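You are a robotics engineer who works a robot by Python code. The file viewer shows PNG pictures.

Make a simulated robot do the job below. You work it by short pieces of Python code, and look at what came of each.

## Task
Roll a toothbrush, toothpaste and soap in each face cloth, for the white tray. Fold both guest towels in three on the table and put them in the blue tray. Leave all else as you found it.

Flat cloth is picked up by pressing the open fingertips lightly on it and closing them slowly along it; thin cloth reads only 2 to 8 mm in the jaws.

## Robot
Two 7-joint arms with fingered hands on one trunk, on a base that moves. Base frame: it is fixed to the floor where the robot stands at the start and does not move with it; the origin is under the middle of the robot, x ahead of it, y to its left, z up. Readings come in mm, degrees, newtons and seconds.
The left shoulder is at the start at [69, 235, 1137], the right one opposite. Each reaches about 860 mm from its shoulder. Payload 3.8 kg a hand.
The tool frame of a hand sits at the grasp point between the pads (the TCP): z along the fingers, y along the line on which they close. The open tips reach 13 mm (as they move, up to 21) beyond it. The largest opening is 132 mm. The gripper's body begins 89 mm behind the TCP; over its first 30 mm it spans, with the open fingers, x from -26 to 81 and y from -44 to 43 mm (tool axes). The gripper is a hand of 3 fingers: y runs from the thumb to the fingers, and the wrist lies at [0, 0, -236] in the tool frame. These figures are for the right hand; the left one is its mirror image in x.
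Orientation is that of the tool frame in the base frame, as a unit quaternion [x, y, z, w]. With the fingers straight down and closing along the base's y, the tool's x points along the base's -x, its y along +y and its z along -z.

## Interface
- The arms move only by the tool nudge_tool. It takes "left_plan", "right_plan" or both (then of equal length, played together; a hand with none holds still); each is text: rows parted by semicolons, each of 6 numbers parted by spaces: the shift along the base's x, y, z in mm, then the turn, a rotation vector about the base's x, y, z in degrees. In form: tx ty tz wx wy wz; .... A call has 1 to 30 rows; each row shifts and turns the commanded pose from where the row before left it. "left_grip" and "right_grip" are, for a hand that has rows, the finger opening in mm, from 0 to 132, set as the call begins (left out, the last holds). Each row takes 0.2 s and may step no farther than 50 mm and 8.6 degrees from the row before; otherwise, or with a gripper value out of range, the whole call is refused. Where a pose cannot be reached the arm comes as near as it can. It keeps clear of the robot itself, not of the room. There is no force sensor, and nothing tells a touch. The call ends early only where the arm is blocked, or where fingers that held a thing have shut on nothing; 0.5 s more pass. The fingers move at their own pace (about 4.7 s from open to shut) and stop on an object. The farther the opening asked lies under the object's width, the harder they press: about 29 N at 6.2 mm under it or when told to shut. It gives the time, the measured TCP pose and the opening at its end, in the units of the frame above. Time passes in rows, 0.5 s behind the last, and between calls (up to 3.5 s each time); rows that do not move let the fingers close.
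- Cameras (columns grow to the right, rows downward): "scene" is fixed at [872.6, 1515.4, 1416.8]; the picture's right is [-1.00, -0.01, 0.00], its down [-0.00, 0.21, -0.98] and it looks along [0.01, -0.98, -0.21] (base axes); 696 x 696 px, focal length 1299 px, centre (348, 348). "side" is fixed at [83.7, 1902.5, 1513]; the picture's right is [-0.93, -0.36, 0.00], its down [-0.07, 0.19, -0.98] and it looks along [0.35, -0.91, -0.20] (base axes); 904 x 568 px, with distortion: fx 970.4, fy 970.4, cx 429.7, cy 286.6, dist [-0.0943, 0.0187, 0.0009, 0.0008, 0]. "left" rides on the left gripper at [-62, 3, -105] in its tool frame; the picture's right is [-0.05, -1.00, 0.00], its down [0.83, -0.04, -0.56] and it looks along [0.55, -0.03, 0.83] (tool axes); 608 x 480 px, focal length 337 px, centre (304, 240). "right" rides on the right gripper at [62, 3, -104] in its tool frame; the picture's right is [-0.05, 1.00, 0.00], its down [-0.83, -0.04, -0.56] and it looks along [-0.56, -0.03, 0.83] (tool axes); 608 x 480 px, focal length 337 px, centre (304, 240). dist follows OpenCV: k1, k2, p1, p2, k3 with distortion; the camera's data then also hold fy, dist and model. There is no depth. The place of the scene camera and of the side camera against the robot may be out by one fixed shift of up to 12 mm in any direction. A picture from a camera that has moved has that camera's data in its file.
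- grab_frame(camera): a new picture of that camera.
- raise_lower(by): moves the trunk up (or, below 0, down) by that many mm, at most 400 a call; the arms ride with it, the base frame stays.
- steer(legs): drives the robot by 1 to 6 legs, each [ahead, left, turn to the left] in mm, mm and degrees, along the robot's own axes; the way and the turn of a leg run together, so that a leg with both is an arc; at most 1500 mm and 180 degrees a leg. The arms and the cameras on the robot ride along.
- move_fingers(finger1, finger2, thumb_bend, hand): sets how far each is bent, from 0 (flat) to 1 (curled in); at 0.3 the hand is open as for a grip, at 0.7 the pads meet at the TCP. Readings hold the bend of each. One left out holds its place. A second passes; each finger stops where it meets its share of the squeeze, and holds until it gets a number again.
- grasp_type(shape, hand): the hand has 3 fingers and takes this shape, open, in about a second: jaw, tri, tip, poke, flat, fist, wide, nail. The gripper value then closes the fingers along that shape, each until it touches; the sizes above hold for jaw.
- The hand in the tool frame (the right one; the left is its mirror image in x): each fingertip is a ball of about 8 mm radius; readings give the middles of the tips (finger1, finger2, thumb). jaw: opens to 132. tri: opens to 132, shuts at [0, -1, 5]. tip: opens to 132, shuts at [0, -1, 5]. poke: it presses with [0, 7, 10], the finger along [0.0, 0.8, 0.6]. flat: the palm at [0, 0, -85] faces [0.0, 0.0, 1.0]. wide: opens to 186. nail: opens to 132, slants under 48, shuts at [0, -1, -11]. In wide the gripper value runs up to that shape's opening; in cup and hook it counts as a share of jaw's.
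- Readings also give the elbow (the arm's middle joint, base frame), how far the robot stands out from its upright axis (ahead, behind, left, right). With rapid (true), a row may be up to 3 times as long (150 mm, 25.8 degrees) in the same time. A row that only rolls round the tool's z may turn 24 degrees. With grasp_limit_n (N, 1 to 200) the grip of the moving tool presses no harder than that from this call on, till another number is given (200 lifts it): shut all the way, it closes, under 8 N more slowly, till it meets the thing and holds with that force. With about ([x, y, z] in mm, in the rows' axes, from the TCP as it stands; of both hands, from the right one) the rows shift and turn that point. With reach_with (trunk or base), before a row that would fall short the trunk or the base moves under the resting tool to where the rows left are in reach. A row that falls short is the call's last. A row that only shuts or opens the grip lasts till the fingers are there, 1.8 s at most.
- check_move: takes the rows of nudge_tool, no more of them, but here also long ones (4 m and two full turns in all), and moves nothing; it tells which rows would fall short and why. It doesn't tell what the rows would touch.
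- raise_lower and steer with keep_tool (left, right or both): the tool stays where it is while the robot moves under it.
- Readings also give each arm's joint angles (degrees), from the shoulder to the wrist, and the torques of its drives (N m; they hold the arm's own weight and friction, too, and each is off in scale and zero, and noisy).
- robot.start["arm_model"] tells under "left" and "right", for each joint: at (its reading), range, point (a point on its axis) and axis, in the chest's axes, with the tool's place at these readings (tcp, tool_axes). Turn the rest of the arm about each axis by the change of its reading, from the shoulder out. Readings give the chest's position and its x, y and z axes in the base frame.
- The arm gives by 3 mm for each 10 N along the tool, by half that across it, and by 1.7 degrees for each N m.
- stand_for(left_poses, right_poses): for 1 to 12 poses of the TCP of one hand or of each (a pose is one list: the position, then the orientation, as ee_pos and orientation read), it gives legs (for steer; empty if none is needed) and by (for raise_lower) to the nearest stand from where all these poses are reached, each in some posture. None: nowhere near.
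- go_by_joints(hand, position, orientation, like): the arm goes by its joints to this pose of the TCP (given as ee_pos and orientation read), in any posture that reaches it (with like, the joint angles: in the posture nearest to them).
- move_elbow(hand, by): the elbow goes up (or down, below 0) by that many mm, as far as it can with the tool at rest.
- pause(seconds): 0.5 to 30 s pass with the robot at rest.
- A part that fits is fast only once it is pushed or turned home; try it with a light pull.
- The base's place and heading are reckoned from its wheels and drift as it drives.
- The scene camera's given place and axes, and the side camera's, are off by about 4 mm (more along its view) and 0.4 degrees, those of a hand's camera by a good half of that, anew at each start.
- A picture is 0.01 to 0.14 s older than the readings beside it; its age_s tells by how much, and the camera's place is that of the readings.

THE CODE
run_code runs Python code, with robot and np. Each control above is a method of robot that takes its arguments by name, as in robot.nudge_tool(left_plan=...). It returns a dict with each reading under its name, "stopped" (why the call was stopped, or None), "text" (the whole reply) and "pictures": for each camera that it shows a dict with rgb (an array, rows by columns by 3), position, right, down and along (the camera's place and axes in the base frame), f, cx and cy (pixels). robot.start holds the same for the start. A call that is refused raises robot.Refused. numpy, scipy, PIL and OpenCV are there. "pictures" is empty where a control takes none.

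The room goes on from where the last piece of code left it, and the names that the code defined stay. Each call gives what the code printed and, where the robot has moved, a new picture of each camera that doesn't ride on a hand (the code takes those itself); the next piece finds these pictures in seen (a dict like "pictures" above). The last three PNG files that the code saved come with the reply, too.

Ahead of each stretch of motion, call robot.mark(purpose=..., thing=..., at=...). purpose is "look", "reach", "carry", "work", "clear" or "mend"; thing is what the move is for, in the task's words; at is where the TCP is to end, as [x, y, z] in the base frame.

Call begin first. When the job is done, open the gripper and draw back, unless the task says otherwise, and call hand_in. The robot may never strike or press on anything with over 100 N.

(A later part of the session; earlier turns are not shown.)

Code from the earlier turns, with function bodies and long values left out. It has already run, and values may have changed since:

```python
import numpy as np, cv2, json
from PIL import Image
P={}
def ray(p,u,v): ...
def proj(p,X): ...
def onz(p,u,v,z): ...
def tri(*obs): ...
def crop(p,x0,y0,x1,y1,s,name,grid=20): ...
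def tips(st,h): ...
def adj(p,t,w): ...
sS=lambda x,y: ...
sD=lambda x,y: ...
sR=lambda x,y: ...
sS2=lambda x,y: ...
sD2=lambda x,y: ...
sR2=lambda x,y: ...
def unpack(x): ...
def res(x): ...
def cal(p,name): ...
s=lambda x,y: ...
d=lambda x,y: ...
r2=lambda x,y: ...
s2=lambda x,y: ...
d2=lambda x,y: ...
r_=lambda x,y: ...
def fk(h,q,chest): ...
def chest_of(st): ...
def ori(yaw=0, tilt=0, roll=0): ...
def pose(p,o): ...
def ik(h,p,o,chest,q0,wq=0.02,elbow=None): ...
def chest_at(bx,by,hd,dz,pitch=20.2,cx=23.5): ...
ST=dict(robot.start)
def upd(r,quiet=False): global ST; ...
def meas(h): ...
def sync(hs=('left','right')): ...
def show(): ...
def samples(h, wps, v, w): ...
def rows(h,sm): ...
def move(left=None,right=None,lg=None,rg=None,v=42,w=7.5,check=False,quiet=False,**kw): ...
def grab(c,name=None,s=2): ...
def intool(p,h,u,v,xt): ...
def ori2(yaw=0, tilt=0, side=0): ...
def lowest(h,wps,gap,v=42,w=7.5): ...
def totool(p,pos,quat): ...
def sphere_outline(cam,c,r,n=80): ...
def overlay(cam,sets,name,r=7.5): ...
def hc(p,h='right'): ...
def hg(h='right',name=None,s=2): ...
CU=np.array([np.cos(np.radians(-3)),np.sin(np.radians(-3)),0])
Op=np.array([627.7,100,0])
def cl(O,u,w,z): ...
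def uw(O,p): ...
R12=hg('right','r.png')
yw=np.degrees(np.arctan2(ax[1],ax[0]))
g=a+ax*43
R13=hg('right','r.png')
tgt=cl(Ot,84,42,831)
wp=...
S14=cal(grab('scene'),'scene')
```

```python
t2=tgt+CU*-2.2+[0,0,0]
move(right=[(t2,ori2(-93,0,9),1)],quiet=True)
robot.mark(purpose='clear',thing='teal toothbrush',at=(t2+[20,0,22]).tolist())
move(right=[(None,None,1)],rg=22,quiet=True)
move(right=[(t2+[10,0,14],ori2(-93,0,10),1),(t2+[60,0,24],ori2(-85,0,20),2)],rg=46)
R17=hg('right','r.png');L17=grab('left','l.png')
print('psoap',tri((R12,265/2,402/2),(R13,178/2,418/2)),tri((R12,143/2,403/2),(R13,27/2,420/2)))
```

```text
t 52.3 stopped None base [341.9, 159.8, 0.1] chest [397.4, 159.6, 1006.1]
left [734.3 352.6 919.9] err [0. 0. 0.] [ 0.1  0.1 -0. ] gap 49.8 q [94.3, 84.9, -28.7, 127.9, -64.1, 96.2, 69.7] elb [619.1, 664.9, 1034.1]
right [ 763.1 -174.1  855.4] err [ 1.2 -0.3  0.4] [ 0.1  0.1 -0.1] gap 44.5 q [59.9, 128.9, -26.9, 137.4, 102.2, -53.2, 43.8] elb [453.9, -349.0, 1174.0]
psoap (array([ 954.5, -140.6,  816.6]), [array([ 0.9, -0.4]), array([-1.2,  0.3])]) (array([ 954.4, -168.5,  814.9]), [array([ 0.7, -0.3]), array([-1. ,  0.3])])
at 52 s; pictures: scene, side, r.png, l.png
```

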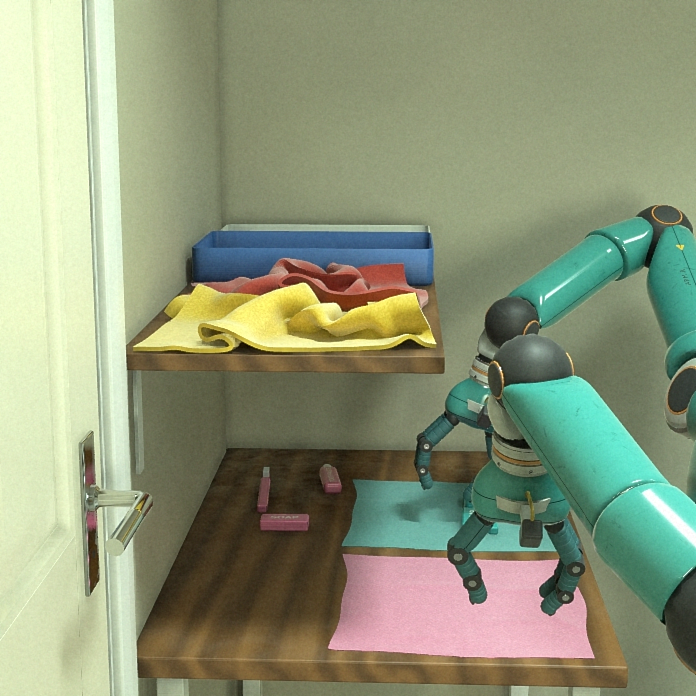

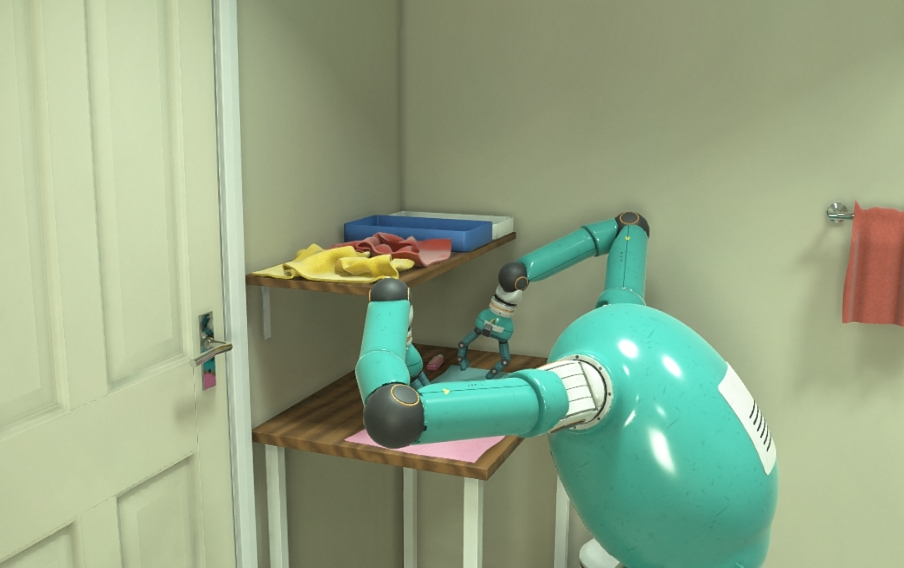

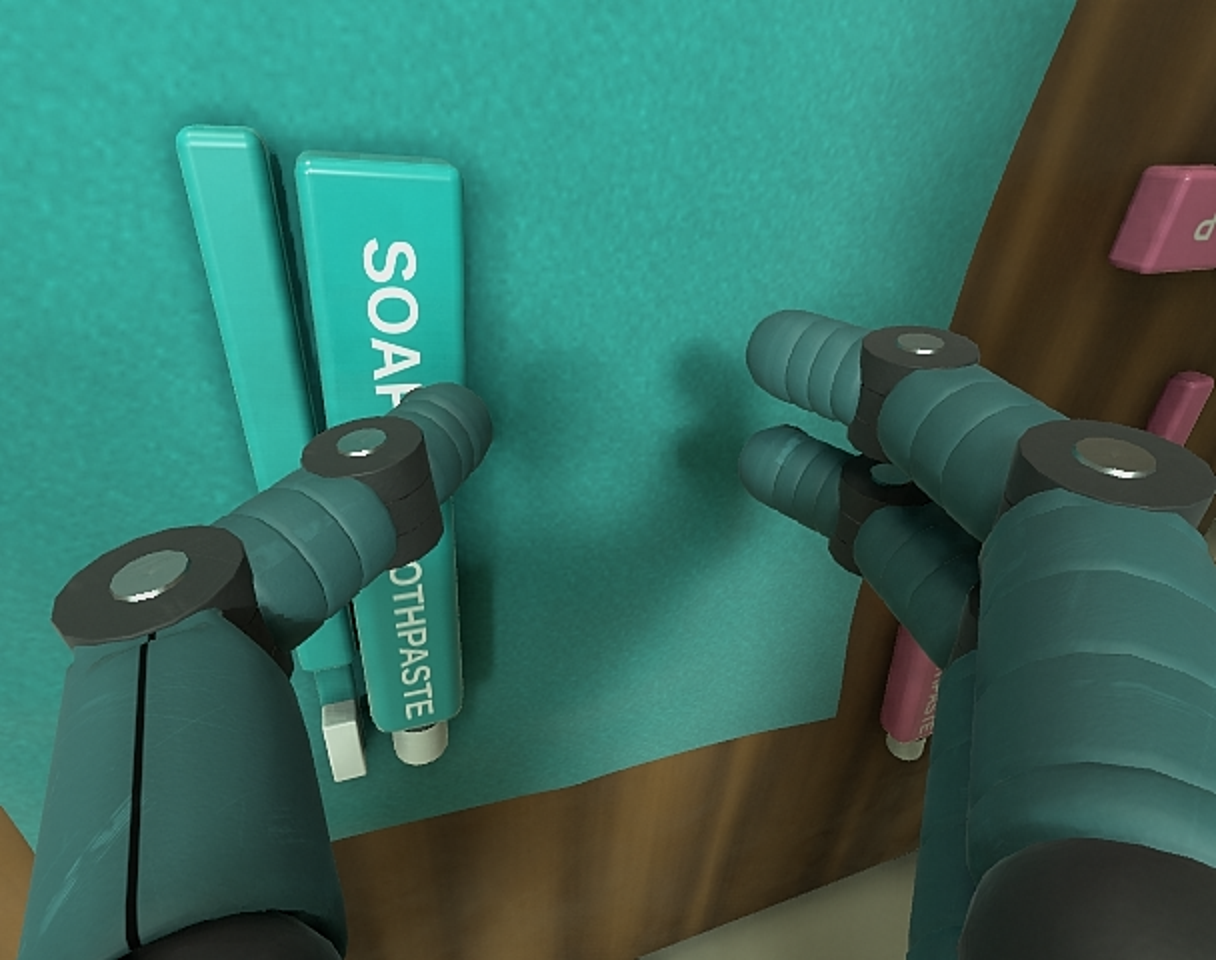

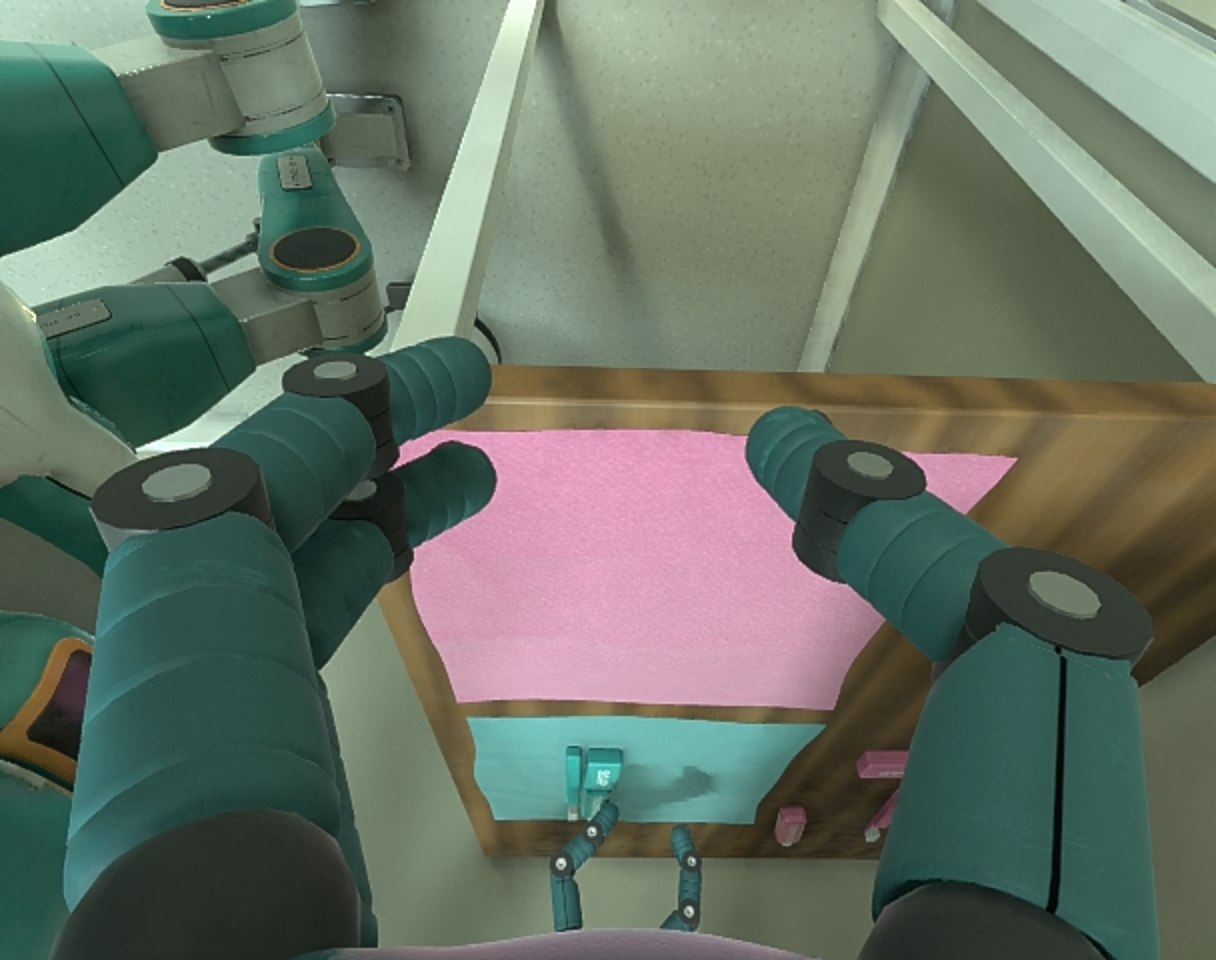

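```python
robot.mark(purpose='reach',thing='pink soap',at=[986,-155,815])
wp=[([820,-168,850],ori2(-50,18,20),5),([905,-158,843],ori2(-5,25,2),6)]
print(lowest('right',wp,46)[:,[2,3,4,5]])
move(right=wp)
R18=hg('right','r.png')
```

```text
[[ 830.3  688.4 -176.7 1111.1]
 [ 829.2  695.  -173.2 1108.1]
 [ 828.3  701.4 -170.5 1104.9]
 [ 827.8  707.8 -168.6 1101.5]
 [ 827.4  714.1 -167.4 1097.9]
 [ 827.6  729.2 -166.1 1097.2]
 [ 827.8  744.4 -164.6 1096.5]
 [ 828.1  759.5 -163.1 1095.9]
 [ 828.5  774.7 -161.3 1095.2]
 [ 829.   789.9 -159.5 1094.5]
 [ 826.4  805.  -157.5 1093.8]]
t 54.8 stopped None base [341.9, 159.8, 0.1] chest [397.5, 159.7, 1006.1]
left [734.5 352.6 919.9] err [0.2 0.  0. ] [ 0.1  0.1 -0. ] gap 49.8 q [94.3, 84.9, -28.8, 127.9, -64.1, 96.3, 69.7] elb [619.9, 665.1, 1034.0]
right [ 905.8 -157.9  842.5] err [ 0.8  0.1 -0.5] [-0.2  0.2  0.1] gap 44.7 q [75.2, 83.9, -26.8, 115.6, 73.9, -87.4, -37.2] elb [599.1, -359.9, 985.9]
at 55 s; pictures: scene, side, r.png
```

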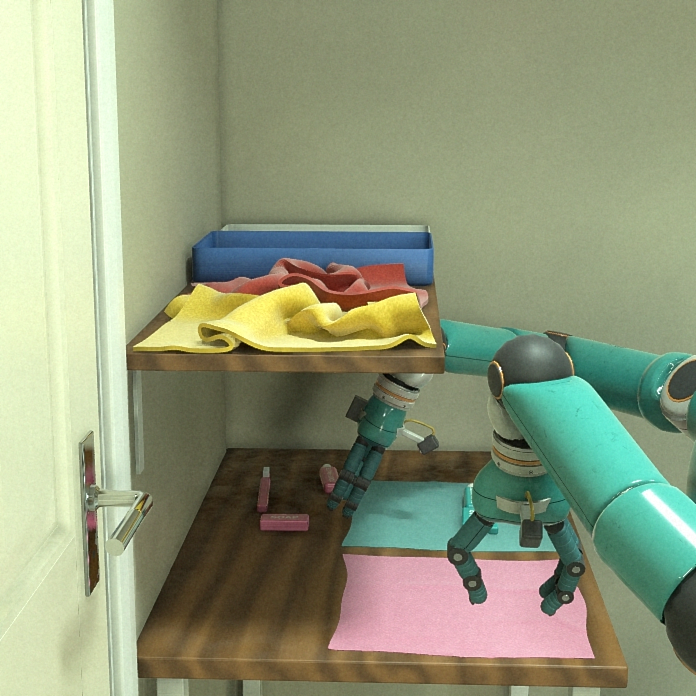

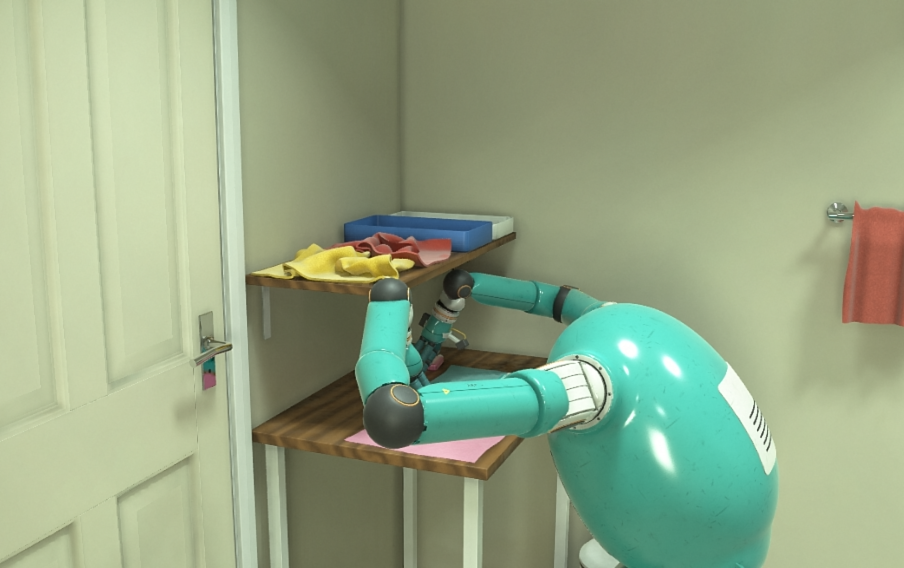

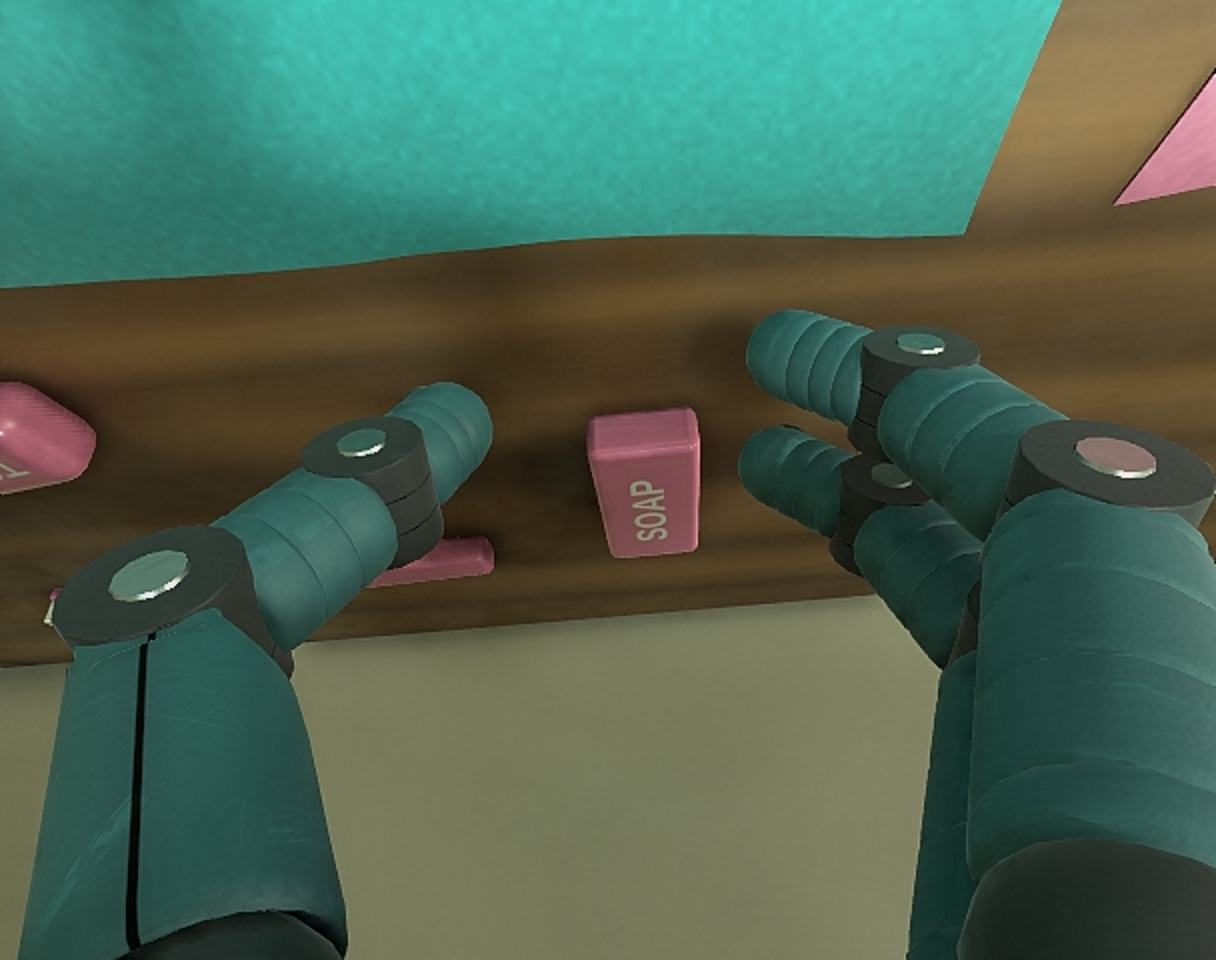

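```python
sp=np.array([onz(R18,u/2,v/2,815.5) for u,v in [(589,452),(699,446),(697,551),(613,558)]]);print(sp)
c=sp.mean(0);ax=(sp[2]+sp[3]-sp[0]-sp[1]);yw=np.degrees(np.arctan2(ax[1],ax[0]));print(c,yw)
g=np.array([c[0]+0.5,c[1],815.3])
wp=[(g+[-15,0,20],ori2(yw,16),3),(g+[0,0,5],ori2(yw,2),2),(g,ori2(yw,0),1)]
print(lowest('right',wp,46)[:,[2,3,4,5]])
move(right=wp);R19=hg('right','r.png')
q=np.array([onz(R19,*proj(R19,p),815.5) for p in sp])
im=R19['rgb'].copy()
for u,v in proj(R19,sp):cv2.circle(im,(int(u),int(v)),2,(255,255,0),-1)
Image.fromarray(im).resize((1216,960)).save('r.png')
```

```text
[[ 951.6 -169.1  815.5]
 [ 954.3 -140.6  815.5]
 [1018.2 -141.5  815.5]
 [1017.4 -170.2  815.5]]
[ 985.4 -155.4  815.5] -0.9209097303982462
[[ 823.9  838.4 -156.7 1096.2]
 [ 821.5  872.  -155.6 1098. ]
 [ 819.2  905.8 -154.3 1099.2]
 [ 813.   941.5 -154.8 1097.9]
 [ 806.9  977.6 -155.2 1093.2]
 [ 802.3  985.9 -155.4 1088.3]]
t 56.5 stopped None base [341.9, 159.8, 0.1] chest [397.3, 159.5, 1006.1]
left [734.2 352.4 920. ] err [-0.1 -0.2  0.1] [ 0.1  0.1 -0. ] gap 49.8 q [94.3, 84.9, -28.8, 127.9, -64.1, 96.2, 69.7] elb [619.9, 665.1, 1034.0]
right [ 986.4 -154.9  815.6] err [0.5 0.5 0.3] [-0.1  0.3  0.2] gap 44.7 q [99.8, 59.3, -41.9, 65.9, 74.4, -106.8, -64.3] elb [715.0, -250.2, 976.0]
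at 56 s; pictures: scene, side, r.png
```

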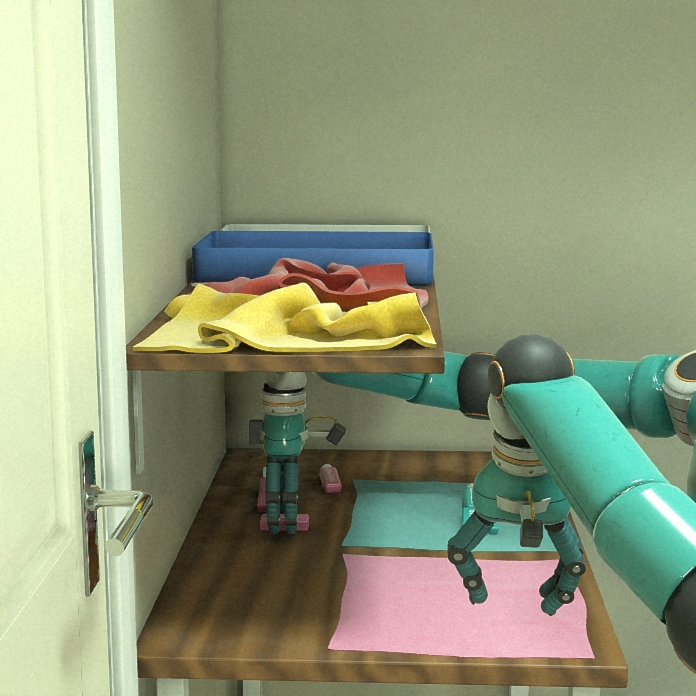

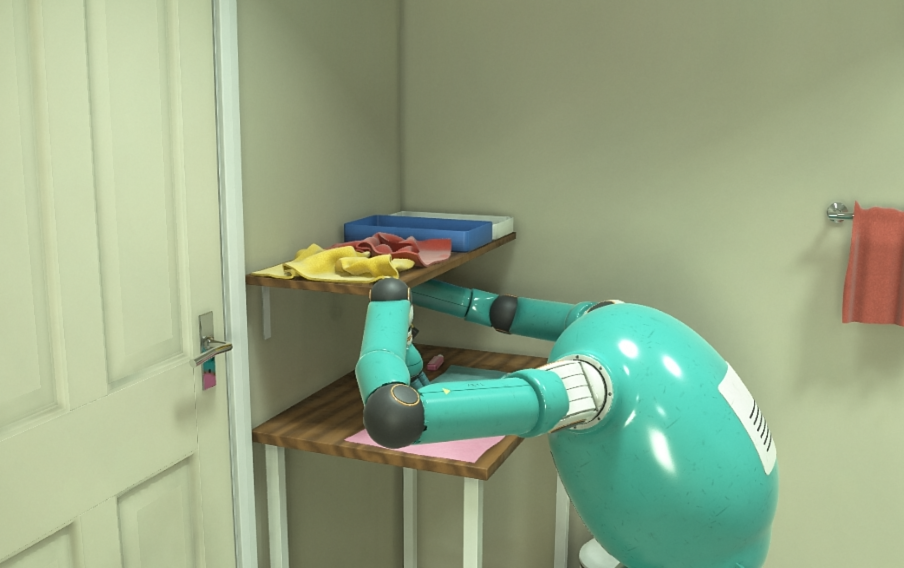

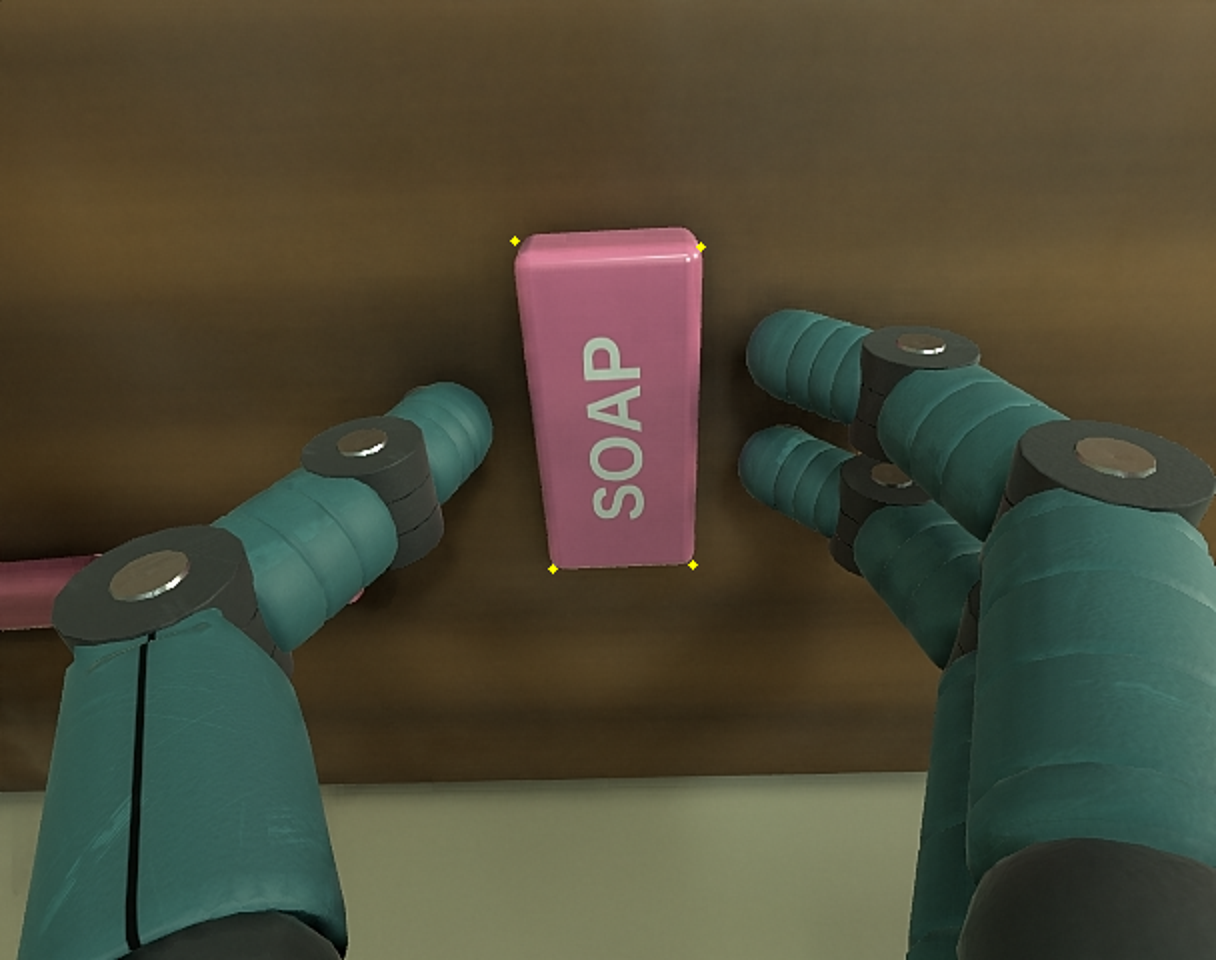

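```python
move(right=[(g+[0,-0.7,0],None,1),(None,None,2)],rg=16,grasp_limit_n=8)
tgt=cl(Op,107,51,818.3)
robot.mark(purpose='carry',thing='pink soap',at=tgt.tolist())
wp=[(g+[-3,3,13],ori2(yw-2,4,6),1),(g+[-40,35,33],ori2(-15,12,24),3),([810,70,848],ori2(-75,0,24),8),(tgt+[8,-6,18],ori2(-93,0,8),3),(tgt,ori2(-93,0,0),3)]
print(lowest('right',wp,29)[:,[2,3,4,5]])
r=move(right=wp,check=True)
if 22<ST['right_finger_gap']<32 and 'every row' in r['text']:
    move(right=wp);R20=hg('right','r.png')
```

```text
t 57.6 stopped None base [341.9, 159.8, 0.1] chest [397.4, 159.6, 1006.1]
left [734.3 352.6 919.9] err [0. 0. 0.] [0.1 0.1 0.1] gap 49.8 q [94.3, 84.9, -28.7, 127.9, -64.1, 96.2, 69.7] elb [618.7, 665.0, 1034.2]
right [ 986.6 -155.7  815.5] err [0.7 0.4 0.2] [-0.2  0.3  0.1] gap 26.5 q [99.7, 59.4, -41.9, 66.0, 74.4, -106.7, -64.3] elb [715.0, -250.2, 976.0]
[[ 813.   965.3 -176.2 1099.4]
 [ 817.6  936.7 -186.2 1101.2]
 [ 822.2  907.4 -194.8 1100.1]
 [ 826.9  877.7 -201.5 1096.2]
 [ 826.6  854.6 -172.5 1096. ]
 [ 826.3  832.2 -142.7 1096. ]
 [ 826.1  810.6 -112.3 1096.3]
 [ 826.   789.9  -81.3 1096.8]
 [ 826.   770.2  -50.  1097.5]
 [ 826.   751.5  -18.4 1098.3]
 [ 826.1  733.9   13.4 1099.4]
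 [ 826.3  717.3   45.2 1100.6]
 [ 824.2  714.1   79.1 1104.7]
 [ 822.1  712.6  111.1 1106.8]
 [ 820.2  712.4  141.  1107. ]
 [ 815.2  720.6  142.5 1102.3]
 [ 810.3  728.9  143.9 1097. ]
 [ 805.3  737.2  145.3 1091.3]]
18 rows: every row is in reach
right fingertips at the last pose, as now bent (base frame): [[759.0, 157.0, 814.0], [758.0, 133.0, 814.0], [717.0, 147.0, 815.0]]
t 61.6 stopped None base [341.9, 159.8, 0.1] chest [396.8, 159.3, 1008.3]
left [734.3 352.4 919.9] err [ 0.  -0.2  0. ] [0. 0. 0.] gap 49.8 q [93.8, 84.9, -28.9, 128.1, -64.4, 95.9, 69.5] elb [618.8, 666.0, 1034.9]
right [738.1 145.4 818.9] err [0.9 0.1 0.6] [0.5 0.1 0.1] gap 26.5 q [113.8, 43.7, -63.3, 118.3, 93.0, -98.7, 102.5] elb [758.8, -151.2, 1006.0]
at 62 s; pictures: scene, side, r.png
```

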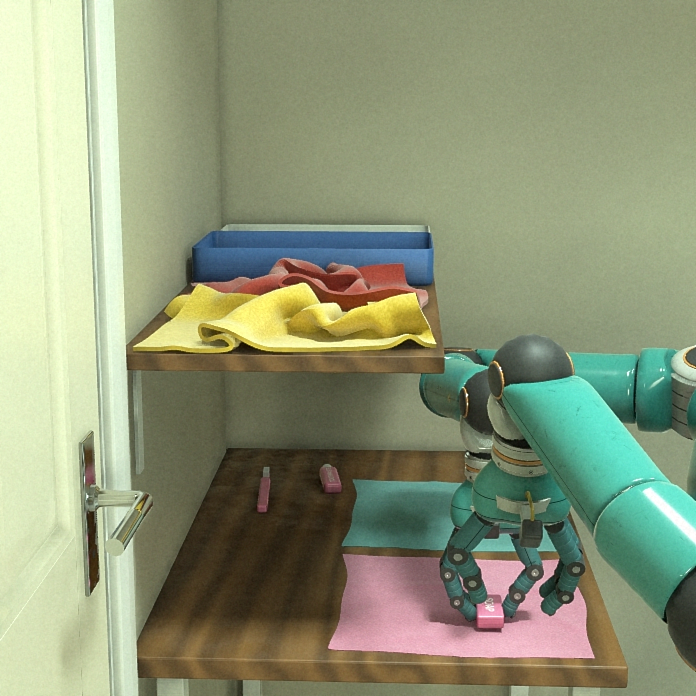

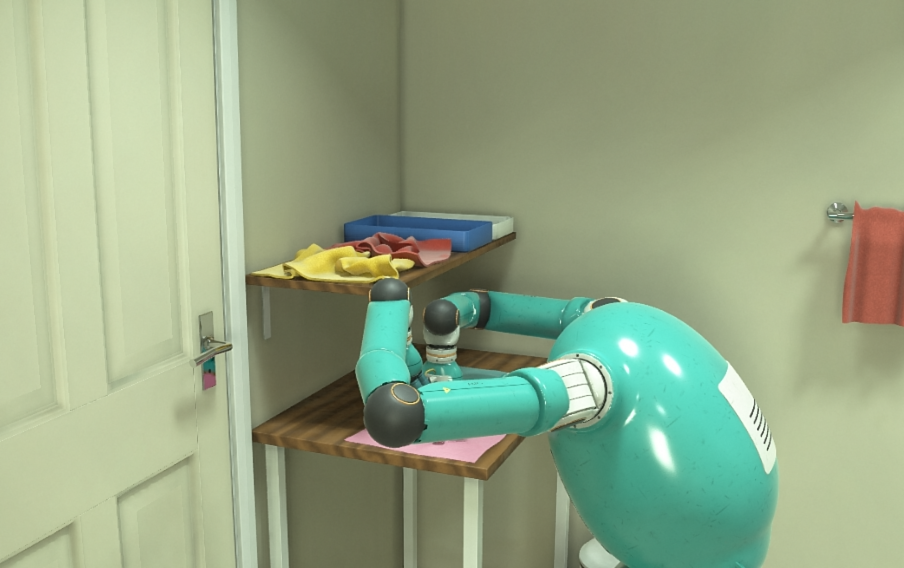

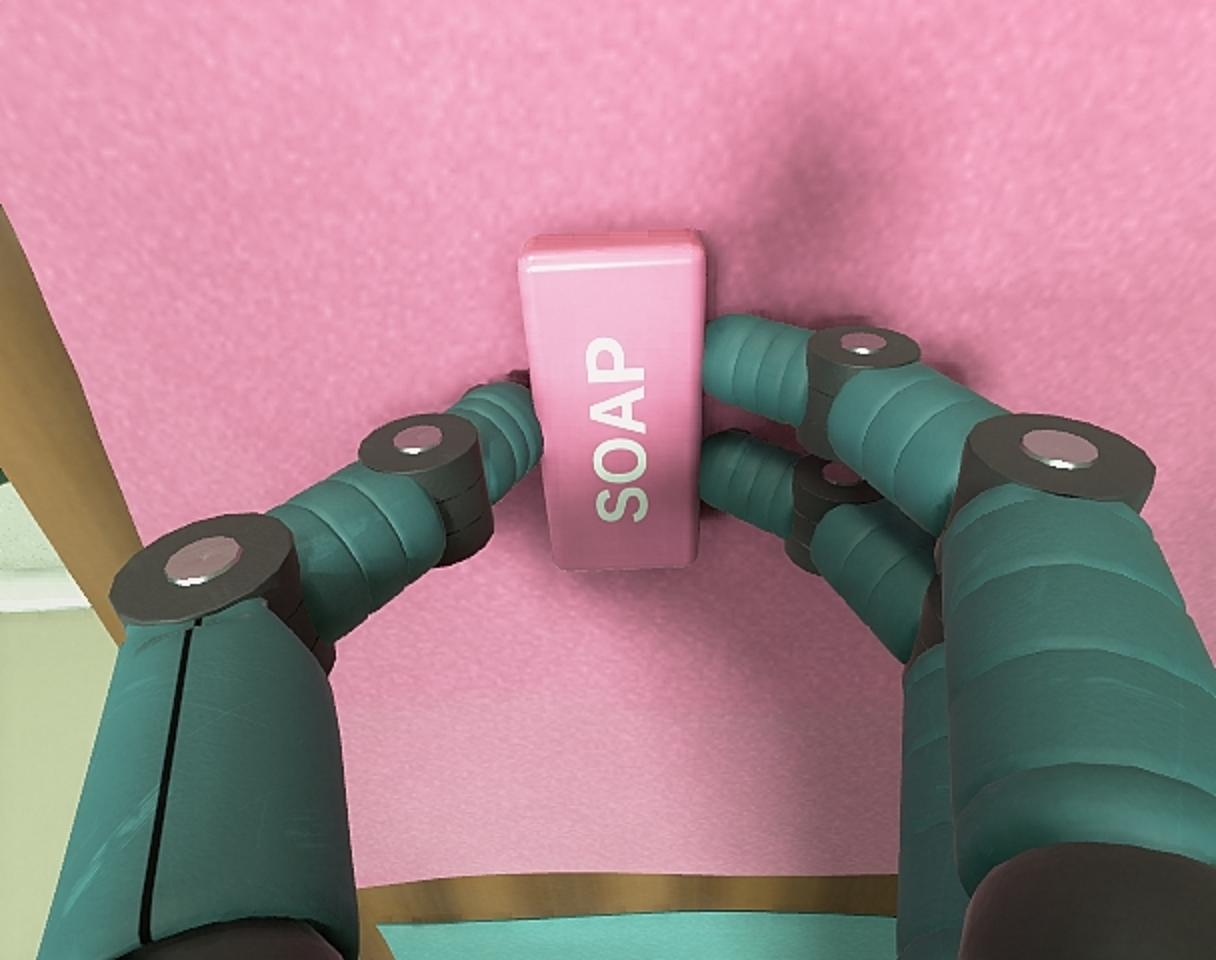

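```python
robot.mark(purpose='clear',thing='pink soap',at=(tgt+[10,-10,32]).tolist())
move(right=[(None,None,1)],rg=40,quiet=True)
robot.mark(purpose='reach',thing='pink toothpaste',at=[931,-342,816])
wp=[(tgt+[0,0,18],ori2(-93,0,4),1),(tgt+[18,-30,34],ori2(-92,4,17),2),([840,-100,848],ori2(-86,14,22),6),([918,-295,843],ori2(-82.3,20,14),6)]
print(lowest('right',wp,40)[:,[2,3,4,5]])
move(right=wp);R21=hg('right','r.png')
```

```text
[[ 821.4  720.8  146.2 1108.7]
 [ 826.3  703.6  140.1 1113.2]
 [ 831.4  686.8  133.5 1114.4]
 [ 830.3  697.2  102.7 1112.1]
 [ 829.2  707.5   71.7 1109.5]
 [ 828.2  717.7   40.7 1106.8]
 [ 827.2  727.9    9.5 1103.8]
 [ 826.3  738.   -21.9 1100.7]
 [ 825.3  748.1  -53.4 1097.3]
 [ 825.1  765.3  -82.  1097.4]
 [ 824.9  782.4 -110.7 1097.2]
 [ 824.6  799.5 -139.3 1097. ]
 [ 824.4  816.7 -167.9 1096.5]
 [ 824.3  833.8 -196.5 1095.9]
 [ 824.1  850.9 -225.  1095.2]]
t 64.1 stopped stopped in row 5 (right hand): the arm was blocked; the commanded pose is now the measured one base [341.9, 159.8, 0.1] chest [397.0, 159.4, 1006.2]
left [734.2 352.3 919. ] err [-0.1 -0.3 -0.9] [0. 0. 0.] gap 49.8 q [94.1, 85.0, -28.7, 128.0, -64.2, 96.1, 69.6] elb [618.9, 664.9, 1033.1]
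right [751.7 119.  846.8] err [-166.3  414.     3.8] [16.7  0.2 -9.4] gap 39.1 q [123.7, 47.8, -69.3, 127.1, 88.1, -100.0, 107.6] elb [754.0, -157.9, 1059.0]
STOPPED time: 64.1
left_ee_pos: [734.2, 352.3, 919.0]
left_orientation: [-0.684, 0.718, -0.096, -0.089]
left_finger_gap: 49.8
left_shape: jaw
left_bend: [0.55, 0.55, 0.55]
left_fingertips: [[-13.0, 31.5, 4.8], [12.3, 31.7, 4.8], [0.1, -34.5, 4.1]]
left_joint angles: [94.1, 85.0, -28.7, 128.0, -64.2, 96.1, 69.6]
left_joint torques: [9.02, 7.09, 5.98, -0.78, 0.15, -0.39, -0.05]
left_elbow: [618.9, 664.9, 1033.1]
right_ee_pos: [751.7, 119.0, 846.8]
right_orientation: [0.71, 0.692, 0.068, 0.112]
right_finger_gap: 39.1
right_shape: jaw
right_bend: [0.58, 0.58, 0.58]
right_fingertips: [[11.7, 28.8, 5.1], [-11.4, 28.6, 5.0], [0.1, -29.1, 3.3]]
right_joint angles: [123.7, 47.8, -69.3, 127.1, 88.1, -100.0, 107.6]
right_joint torques: [17.41, 2.03, 6.17, -1.9, -0.25, -0.11, 0.06]
right_elbow: [754.0, -157.9, 1059.0]
right joints allow a turn about the tool's z of: [60.0, -280.0]
trunk travel left (down, up): [-304.0, 177.0]
robot x, y, heading: [341.9, 159.8, 0.1]
stands out: [480.0, 290.0, 580.0, 380.0]
chest position: [397.0, 159.4, 1006.2]
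chest axes: [[0.846, 0.0001, -0.5332], [-0.0001, 1.0, 0.0], [0.5332, 0.0, 0.846]]
stopped in row 5 (right hand): the arm was blocked; the commanded pose is now the measured one
at 64 s; pictures: scene, side, r.png
```

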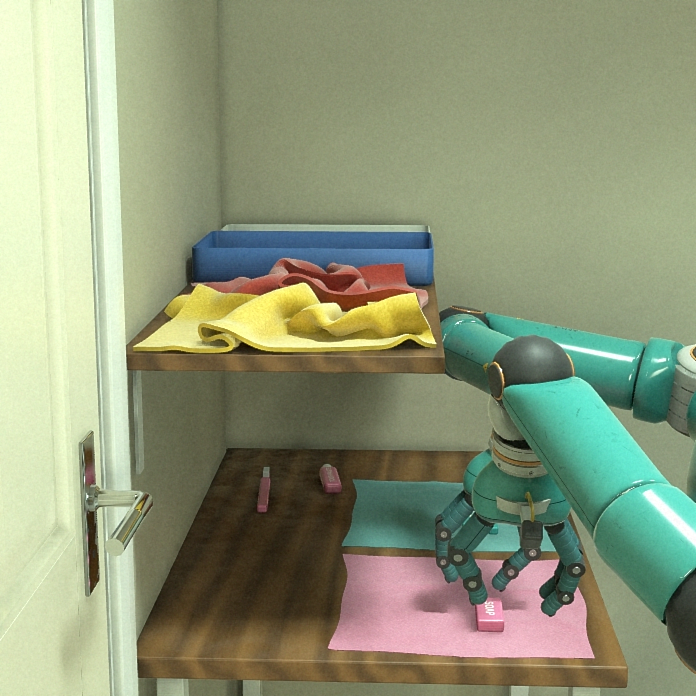

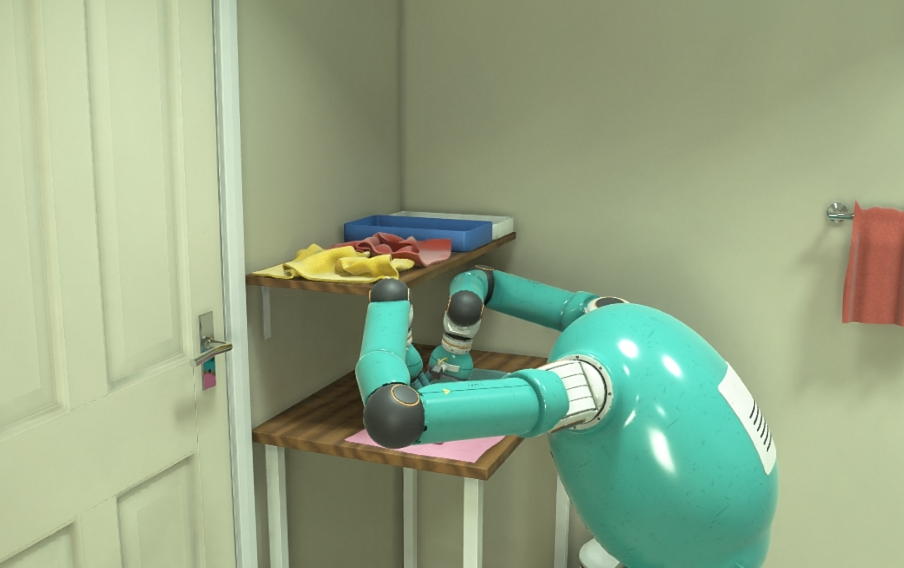

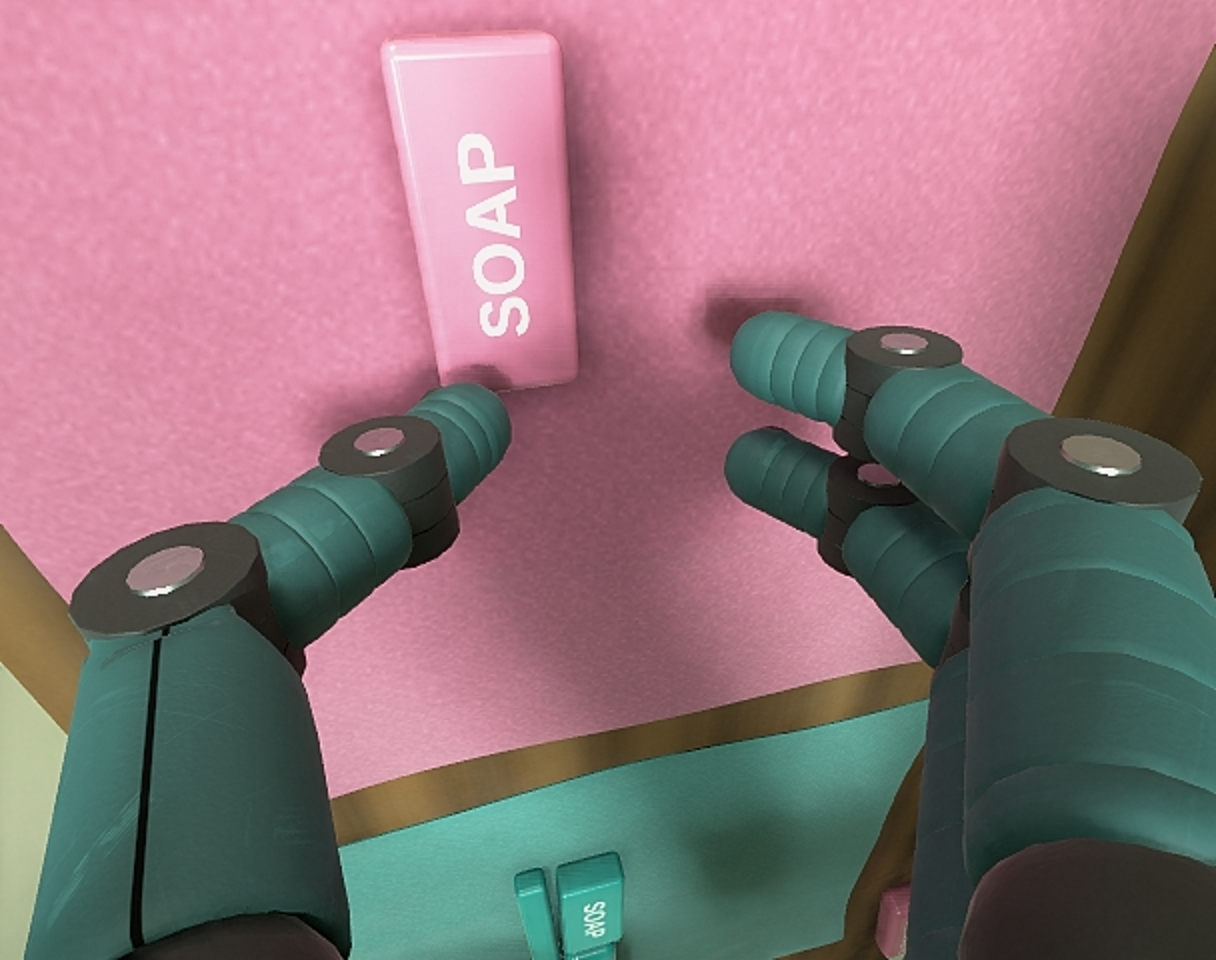

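```python
S21=grab('scene');print(np.abs(S21['rgb'][215:345,130:435].astype(float).mean(2)-P['scene']['rgb'][215:345,130:435].astype(float).mean(2)).mean())
robot.mark(purpose='mend',thing='pink toothpaste',at=[860,40,846])
r=robot.move_elbow(hand='right',by=-70);upd(r);sync(['right'])
wp=[([850,60,846],ori2(-88,6,21),3)]
print(lowest('right',wp,40)[:,[2,3,4,5]])
move(right=wp)
```

```text
3.034577553593947
t 65.0 stopped None base [341.9, 159.8, 0.1] chest [397.2, 159.4, 1006.2]
left [734.3 352.4 918.9] err [ 0.  -0.2 -1. ] [-0.   0.   0.1] gap 49.8 q [94.1, 85.0, -28.7, 128.0, -64.2, 96.1, 69.6] elb [618.9, 665.9, 1032.9]
right [752.1 119.5 847.2] err [0.4 0.5 0.4] [ 0.1  0.1 -0.2] gap 39.1 q [110.9, 41.3, -54.7, 126.6, 82.4, -114.4, 106.3] elb [759.9, -143.0, 988.1]
[[ 826.   716.9  116.7 1109.2]
 [ 824.7  740.7   98.5 1105.8]
 [ 823.4  764.7   80.1 1102.1]]
t 66.1 stopped None base [341.9, 159.8, 0.1] chest [397.0, 159.7, 1006.2]
left [734.1 352.7 918.9] err [-0.2  0.1 -1. ] [-0.   0.   0.1] gap 49.8 q [94.1, 85.0, -28.7, 128.0, -64.2, 96.1, 69.6] elb [618.9, 665.9, 1032.9]
right [849.5  60.1 846. ] err [-0.5  0.1  0. ] [-0.2 -0.1  0.2] gap 39.3 q [118.9, 58.2, -69.5, 120.7, 77.1, -97.2, 84.6] elb [733.1, -216.9, 1047.9]
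at 66 s; pictures: scene, side
```

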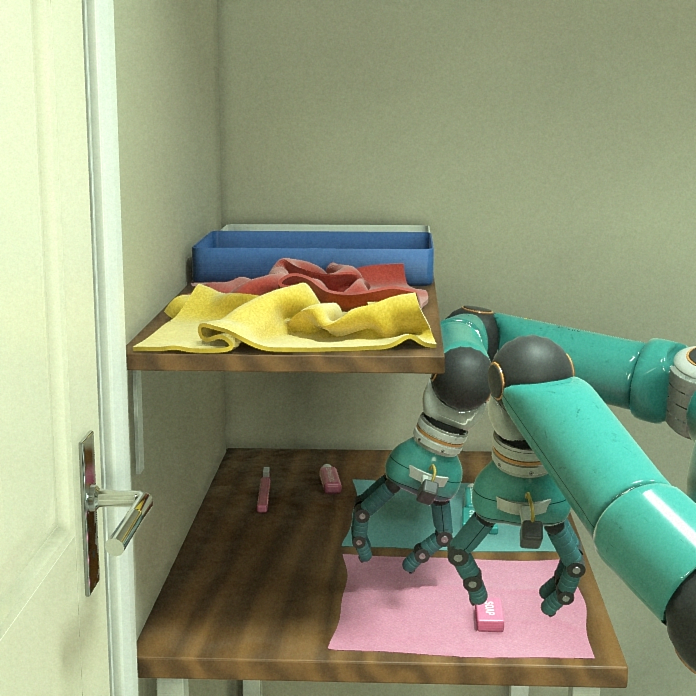

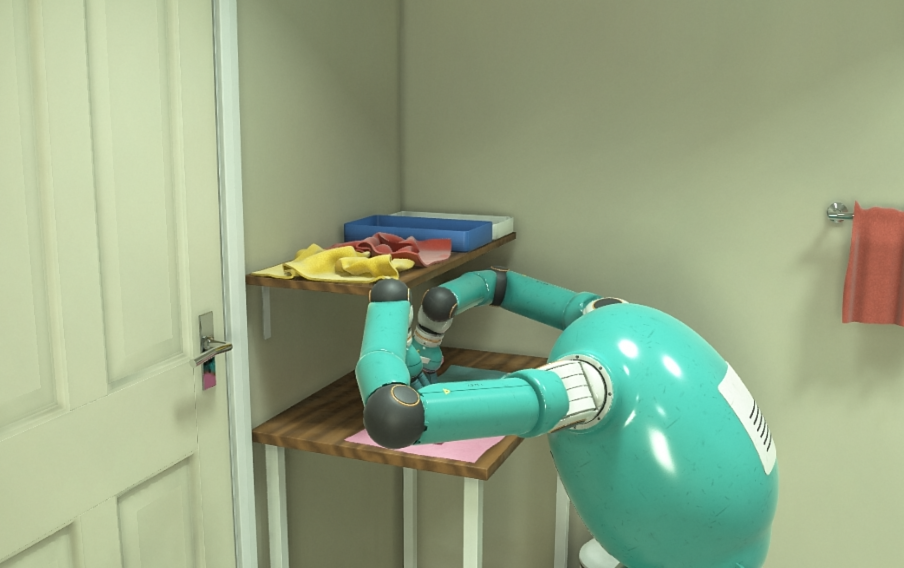

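```python
robot.mark(purpose='reach',thing='pink toothpaste',at=[931,-342,816])
wp=[([880,-20,845],ori2(-87,-10,22),3),([905,-170,845],ori2(-84,-8,23),4),([922,-300,842],ori2(-82.3,0,22),4)]
print(lowest('right',wp,40)[:,[2,3,4,5]])
move(right=wp);R22=hg('right','r.png')
```

```text
[[ 822.8  774.2   32.4 1102.5]
 [ 822.4  783.9  -15.2 1101. ]
 [ 822.1  793.7  -62.6 1097.5]
 [ 822.   799.4  -99.3 1097.4]
 [ 821.8  805.1 -136.1 1097.3]
 [ 821.7  810.8 -172.9 1097.2]
 [ 821.6  816.5 -209.7 1097.1]
 [ 820.9  821.  -235.3 1097.7]
 [ 820.2  825.5 -260.8 1098. ]
 [ 819.5  830.  -286.4 1098. ]
 [ 818.9  834.4 -311.8 1097.8]]
t 68.8 stopped None base [341.9, 159.8, 0.1] chest [397.3, 159.5, 1004.8]
left [734.2 352.4 918.8] err [-0.1 -0.2 -1.1] [-0.   0.   0.1] gap 49.8 q [94.4, 85.0, -28.6, 127.9, -64.0, 96.3, 69.7] elb [619.1, 664.8, 1031.9]
right [ 921.2 -300.3  841.9] err [-0.8 -0.3 -0.1] [ 0.3  0.  -0.1] gap 39.3 q [92.6, 103.2, -59.8, 95.6, 98.1, -65.8, 11.5] elb [541.9, -378.1, 1069.0]
at 69 s; pictures: scene, side, r.png
```

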